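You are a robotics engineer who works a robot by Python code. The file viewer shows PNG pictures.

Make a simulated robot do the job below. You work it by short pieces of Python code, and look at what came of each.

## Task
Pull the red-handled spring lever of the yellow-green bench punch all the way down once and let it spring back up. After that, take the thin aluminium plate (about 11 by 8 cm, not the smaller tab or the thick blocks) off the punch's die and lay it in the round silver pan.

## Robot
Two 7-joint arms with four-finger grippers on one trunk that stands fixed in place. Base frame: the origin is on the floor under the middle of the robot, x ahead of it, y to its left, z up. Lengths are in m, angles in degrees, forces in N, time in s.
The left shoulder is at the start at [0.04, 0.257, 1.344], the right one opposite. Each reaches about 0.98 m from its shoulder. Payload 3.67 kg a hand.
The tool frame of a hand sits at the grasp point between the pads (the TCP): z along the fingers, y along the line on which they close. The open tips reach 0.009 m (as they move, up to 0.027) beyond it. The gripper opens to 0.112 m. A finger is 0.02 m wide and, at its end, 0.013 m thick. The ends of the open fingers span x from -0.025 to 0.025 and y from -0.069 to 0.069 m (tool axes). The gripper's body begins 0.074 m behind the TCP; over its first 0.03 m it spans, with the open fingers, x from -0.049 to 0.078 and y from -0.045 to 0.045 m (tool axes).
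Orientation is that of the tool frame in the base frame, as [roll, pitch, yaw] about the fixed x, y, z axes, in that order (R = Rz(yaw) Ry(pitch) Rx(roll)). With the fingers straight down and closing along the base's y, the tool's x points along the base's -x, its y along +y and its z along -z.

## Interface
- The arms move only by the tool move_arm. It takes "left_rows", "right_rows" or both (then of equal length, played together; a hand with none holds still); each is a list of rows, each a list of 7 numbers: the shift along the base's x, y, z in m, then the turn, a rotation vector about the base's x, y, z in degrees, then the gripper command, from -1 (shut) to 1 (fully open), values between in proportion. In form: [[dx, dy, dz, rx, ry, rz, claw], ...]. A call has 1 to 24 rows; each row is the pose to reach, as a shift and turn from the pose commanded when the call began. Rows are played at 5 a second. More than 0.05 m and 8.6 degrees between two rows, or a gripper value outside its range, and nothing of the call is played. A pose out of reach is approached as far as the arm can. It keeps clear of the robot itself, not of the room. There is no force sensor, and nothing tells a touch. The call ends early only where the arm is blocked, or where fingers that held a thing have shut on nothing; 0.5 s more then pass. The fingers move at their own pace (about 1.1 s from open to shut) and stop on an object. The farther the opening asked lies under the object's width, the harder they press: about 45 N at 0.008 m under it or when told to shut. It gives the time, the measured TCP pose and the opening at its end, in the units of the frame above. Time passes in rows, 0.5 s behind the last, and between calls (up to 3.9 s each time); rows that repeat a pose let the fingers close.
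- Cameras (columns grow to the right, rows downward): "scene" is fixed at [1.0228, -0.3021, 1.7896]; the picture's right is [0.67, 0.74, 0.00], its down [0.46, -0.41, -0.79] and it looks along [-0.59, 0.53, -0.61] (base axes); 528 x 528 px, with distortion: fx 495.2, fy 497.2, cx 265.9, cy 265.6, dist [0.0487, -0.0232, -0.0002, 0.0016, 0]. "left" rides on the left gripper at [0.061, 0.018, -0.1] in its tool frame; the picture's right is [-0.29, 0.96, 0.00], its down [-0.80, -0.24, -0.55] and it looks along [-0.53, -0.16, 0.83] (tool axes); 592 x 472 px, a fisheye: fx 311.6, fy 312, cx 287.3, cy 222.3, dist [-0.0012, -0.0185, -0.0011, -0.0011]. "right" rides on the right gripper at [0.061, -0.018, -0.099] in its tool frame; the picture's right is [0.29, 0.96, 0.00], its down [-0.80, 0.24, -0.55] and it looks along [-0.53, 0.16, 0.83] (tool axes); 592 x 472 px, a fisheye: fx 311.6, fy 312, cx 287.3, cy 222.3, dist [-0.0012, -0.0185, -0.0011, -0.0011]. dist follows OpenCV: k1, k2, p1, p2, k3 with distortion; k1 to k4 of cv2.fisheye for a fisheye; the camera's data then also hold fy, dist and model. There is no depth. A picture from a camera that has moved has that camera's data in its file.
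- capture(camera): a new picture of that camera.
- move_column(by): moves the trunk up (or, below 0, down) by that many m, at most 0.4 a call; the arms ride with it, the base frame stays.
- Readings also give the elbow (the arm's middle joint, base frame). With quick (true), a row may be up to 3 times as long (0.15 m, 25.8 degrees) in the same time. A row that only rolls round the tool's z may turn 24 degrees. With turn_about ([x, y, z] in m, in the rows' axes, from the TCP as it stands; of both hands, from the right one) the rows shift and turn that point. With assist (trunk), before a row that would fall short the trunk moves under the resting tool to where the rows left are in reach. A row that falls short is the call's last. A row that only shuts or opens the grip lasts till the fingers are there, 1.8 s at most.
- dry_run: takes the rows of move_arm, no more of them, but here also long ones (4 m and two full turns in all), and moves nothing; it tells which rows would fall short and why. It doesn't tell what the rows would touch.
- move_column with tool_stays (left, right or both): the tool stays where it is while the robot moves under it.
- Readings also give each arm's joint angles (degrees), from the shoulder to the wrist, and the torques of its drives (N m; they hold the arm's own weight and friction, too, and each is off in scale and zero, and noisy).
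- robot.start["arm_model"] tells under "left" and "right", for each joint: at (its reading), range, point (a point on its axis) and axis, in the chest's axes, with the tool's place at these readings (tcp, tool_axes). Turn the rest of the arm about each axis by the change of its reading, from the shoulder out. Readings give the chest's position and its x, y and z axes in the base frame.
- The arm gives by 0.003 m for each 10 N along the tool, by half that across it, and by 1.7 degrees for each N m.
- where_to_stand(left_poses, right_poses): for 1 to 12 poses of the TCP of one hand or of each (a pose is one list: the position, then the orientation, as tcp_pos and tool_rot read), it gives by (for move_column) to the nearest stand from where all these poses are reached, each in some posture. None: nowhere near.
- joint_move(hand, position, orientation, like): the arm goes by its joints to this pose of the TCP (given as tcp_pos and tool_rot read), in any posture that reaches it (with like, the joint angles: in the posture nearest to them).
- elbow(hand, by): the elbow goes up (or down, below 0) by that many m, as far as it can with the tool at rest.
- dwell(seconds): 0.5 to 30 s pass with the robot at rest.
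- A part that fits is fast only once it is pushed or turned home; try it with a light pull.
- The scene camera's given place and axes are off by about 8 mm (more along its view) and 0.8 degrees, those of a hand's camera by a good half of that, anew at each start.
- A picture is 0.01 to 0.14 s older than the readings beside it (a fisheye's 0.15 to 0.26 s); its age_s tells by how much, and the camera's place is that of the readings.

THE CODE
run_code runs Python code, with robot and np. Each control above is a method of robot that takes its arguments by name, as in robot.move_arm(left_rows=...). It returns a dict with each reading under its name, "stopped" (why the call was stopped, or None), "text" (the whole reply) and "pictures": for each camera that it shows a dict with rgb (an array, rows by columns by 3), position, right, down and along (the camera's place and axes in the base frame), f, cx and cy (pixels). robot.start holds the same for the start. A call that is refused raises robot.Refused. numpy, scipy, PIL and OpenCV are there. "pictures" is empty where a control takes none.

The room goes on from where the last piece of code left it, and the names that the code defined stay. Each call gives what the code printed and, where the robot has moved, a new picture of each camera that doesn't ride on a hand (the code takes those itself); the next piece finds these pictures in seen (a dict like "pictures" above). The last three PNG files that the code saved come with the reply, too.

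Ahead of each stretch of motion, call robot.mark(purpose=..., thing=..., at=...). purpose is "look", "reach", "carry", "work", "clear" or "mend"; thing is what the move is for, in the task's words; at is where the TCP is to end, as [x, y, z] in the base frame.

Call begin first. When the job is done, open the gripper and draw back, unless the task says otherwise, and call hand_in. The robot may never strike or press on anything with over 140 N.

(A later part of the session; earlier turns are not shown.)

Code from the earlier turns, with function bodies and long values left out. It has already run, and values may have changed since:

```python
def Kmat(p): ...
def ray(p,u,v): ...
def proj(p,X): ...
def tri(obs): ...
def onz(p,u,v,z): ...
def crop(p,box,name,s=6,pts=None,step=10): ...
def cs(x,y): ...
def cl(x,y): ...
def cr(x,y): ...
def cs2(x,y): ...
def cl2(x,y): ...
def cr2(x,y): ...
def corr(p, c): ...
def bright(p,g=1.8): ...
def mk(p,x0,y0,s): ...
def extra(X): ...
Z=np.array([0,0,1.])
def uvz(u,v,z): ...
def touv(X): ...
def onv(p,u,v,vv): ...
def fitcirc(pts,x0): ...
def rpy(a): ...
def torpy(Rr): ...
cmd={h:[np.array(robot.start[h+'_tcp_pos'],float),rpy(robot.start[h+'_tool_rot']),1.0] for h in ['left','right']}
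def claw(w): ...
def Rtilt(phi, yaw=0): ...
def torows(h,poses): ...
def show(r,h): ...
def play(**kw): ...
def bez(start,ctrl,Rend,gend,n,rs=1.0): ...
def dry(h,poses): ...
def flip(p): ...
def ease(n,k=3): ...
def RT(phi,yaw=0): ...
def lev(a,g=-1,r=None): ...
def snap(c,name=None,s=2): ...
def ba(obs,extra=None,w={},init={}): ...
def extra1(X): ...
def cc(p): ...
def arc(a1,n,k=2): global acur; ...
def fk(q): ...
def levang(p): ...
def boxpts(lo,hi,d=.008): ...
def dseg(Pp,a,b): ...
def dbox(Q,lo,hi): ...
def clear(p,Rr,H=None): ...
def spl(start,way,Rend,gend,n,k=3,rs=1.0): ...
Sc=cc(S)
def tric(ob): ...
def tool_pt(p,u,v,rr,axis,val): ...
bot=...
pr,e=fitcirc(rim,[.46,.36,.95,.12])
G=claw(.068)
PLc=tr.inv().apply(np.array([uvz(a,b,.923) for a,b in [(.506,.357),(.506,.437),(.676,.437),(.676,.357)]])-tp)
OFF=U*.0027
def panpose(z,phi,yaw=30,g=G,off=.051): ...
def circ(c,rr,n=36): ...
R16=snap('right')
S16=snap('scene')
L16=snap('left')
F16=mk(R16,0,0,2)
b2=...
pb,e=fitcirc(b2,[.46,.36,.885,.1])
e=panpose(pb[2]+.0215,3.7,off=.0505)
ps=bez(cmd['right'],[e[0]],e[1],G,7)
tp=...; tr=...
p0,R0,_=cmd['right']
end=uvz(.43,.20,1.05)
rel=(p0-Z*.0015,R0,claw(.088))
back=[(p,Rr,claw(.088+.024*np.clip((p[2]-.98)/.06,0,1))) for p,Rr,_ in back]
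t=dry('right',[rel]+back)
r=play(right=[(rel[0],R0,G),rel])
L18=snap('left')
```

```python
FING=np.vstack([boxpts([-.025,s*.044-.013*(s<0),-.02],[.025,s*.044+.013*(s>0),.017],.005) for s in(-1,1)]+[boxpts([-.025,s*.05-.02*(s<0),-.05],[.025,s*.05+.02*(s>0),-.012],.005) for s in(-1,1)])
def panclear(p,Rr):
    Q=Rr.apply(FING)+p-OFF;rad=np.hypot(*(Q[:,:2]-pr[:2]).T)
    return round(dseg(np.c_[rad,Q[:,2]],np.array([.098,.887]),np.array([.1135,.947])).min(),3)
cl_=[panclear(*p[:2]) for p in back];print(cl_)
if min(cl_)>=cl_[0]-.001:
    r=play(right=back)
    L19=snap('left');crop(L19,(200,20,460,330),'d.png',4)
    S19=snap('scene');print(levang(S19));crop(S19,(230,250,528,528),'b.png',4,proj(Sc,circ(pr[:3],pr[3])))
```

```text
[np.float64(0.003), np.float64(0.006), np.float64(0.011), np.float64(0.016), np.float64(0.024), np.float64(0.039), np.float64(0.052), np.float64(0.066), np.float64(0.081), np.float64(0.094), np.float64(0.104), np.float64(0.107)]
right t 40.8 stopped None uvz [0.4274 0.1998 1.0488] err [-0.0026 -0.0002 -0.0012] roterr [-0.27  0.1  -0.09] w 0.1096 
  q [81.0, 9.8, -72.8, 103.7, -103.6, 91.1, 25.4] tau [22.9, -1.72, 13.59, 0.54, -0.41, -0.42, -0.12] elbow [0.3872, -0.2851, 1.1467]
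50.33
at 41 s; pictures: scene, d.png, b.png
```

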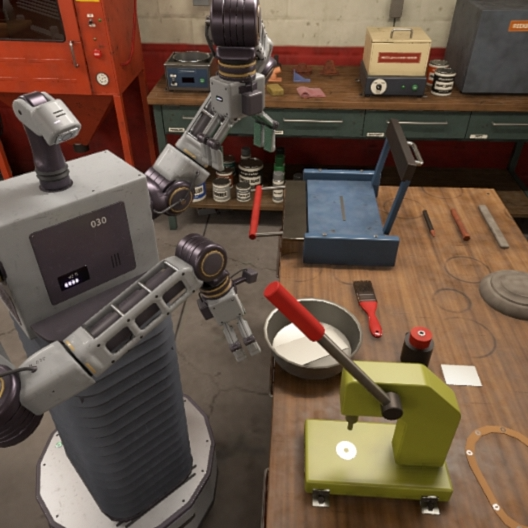

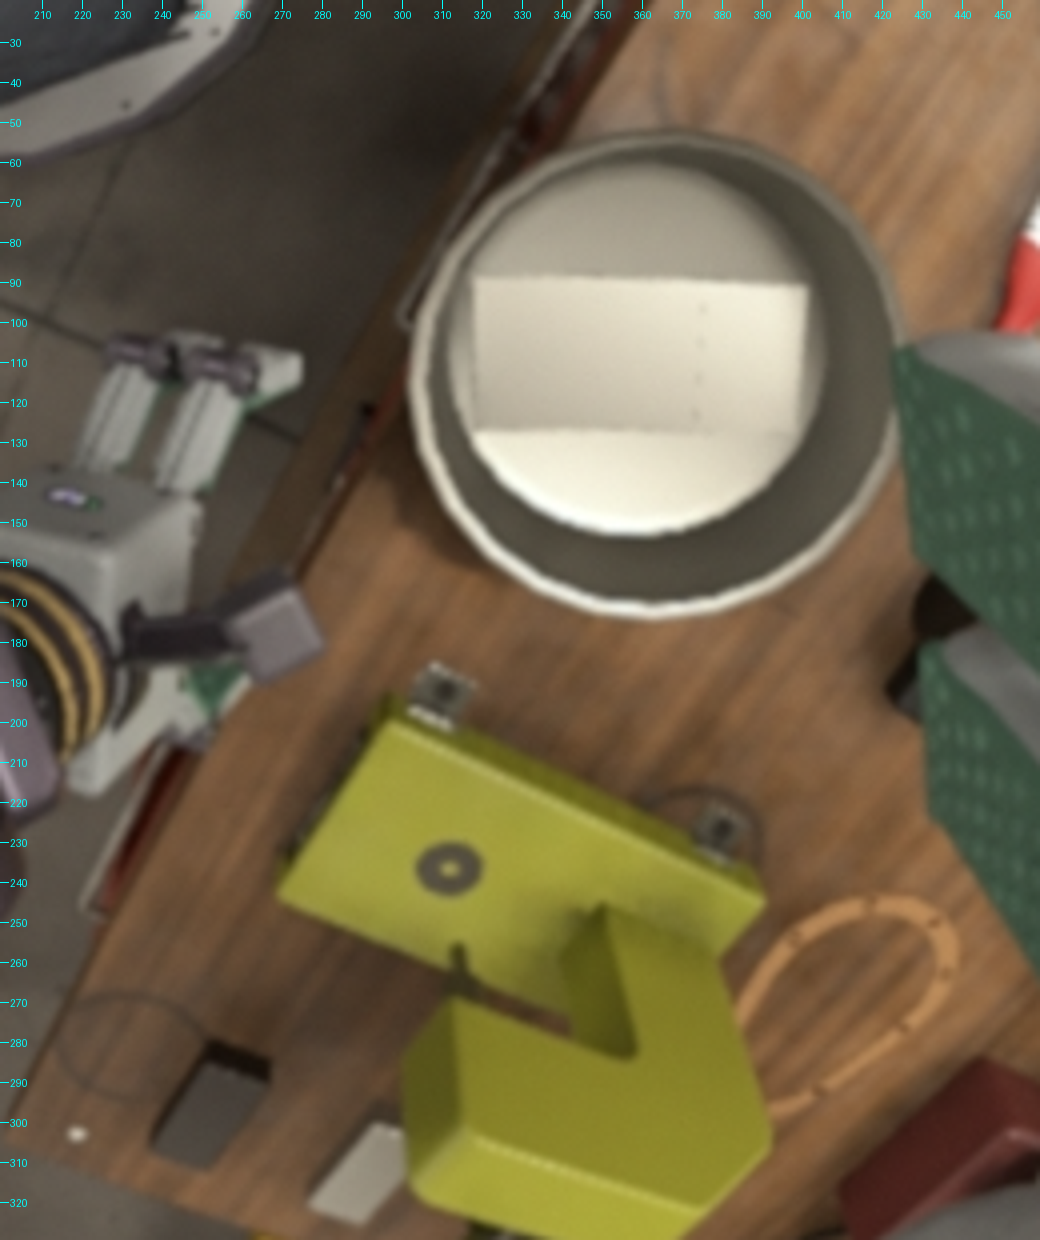

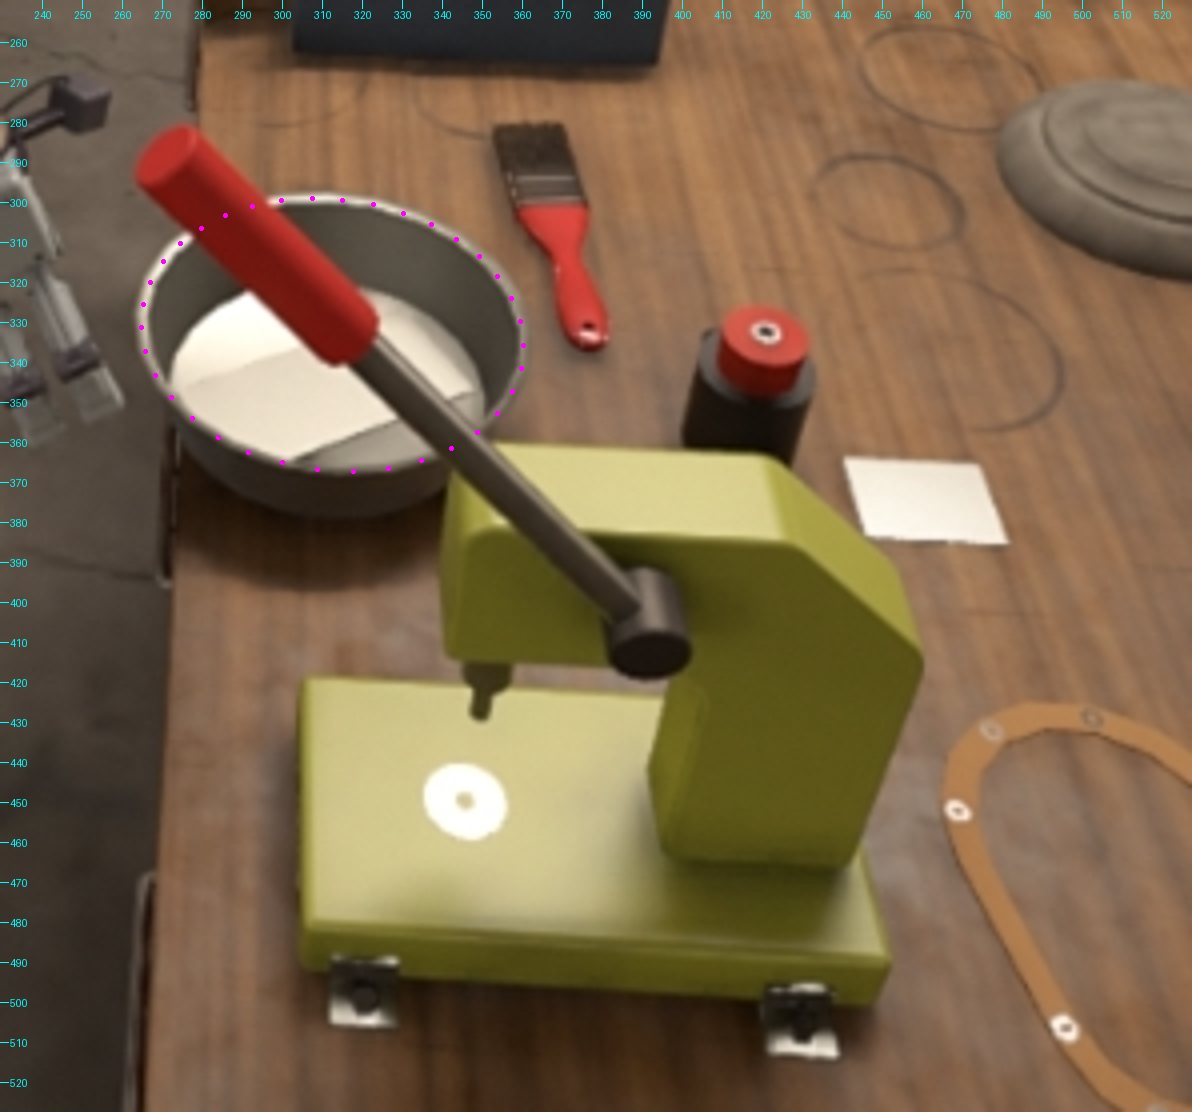

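Request:
hand_in()

```text
Handed in.
```

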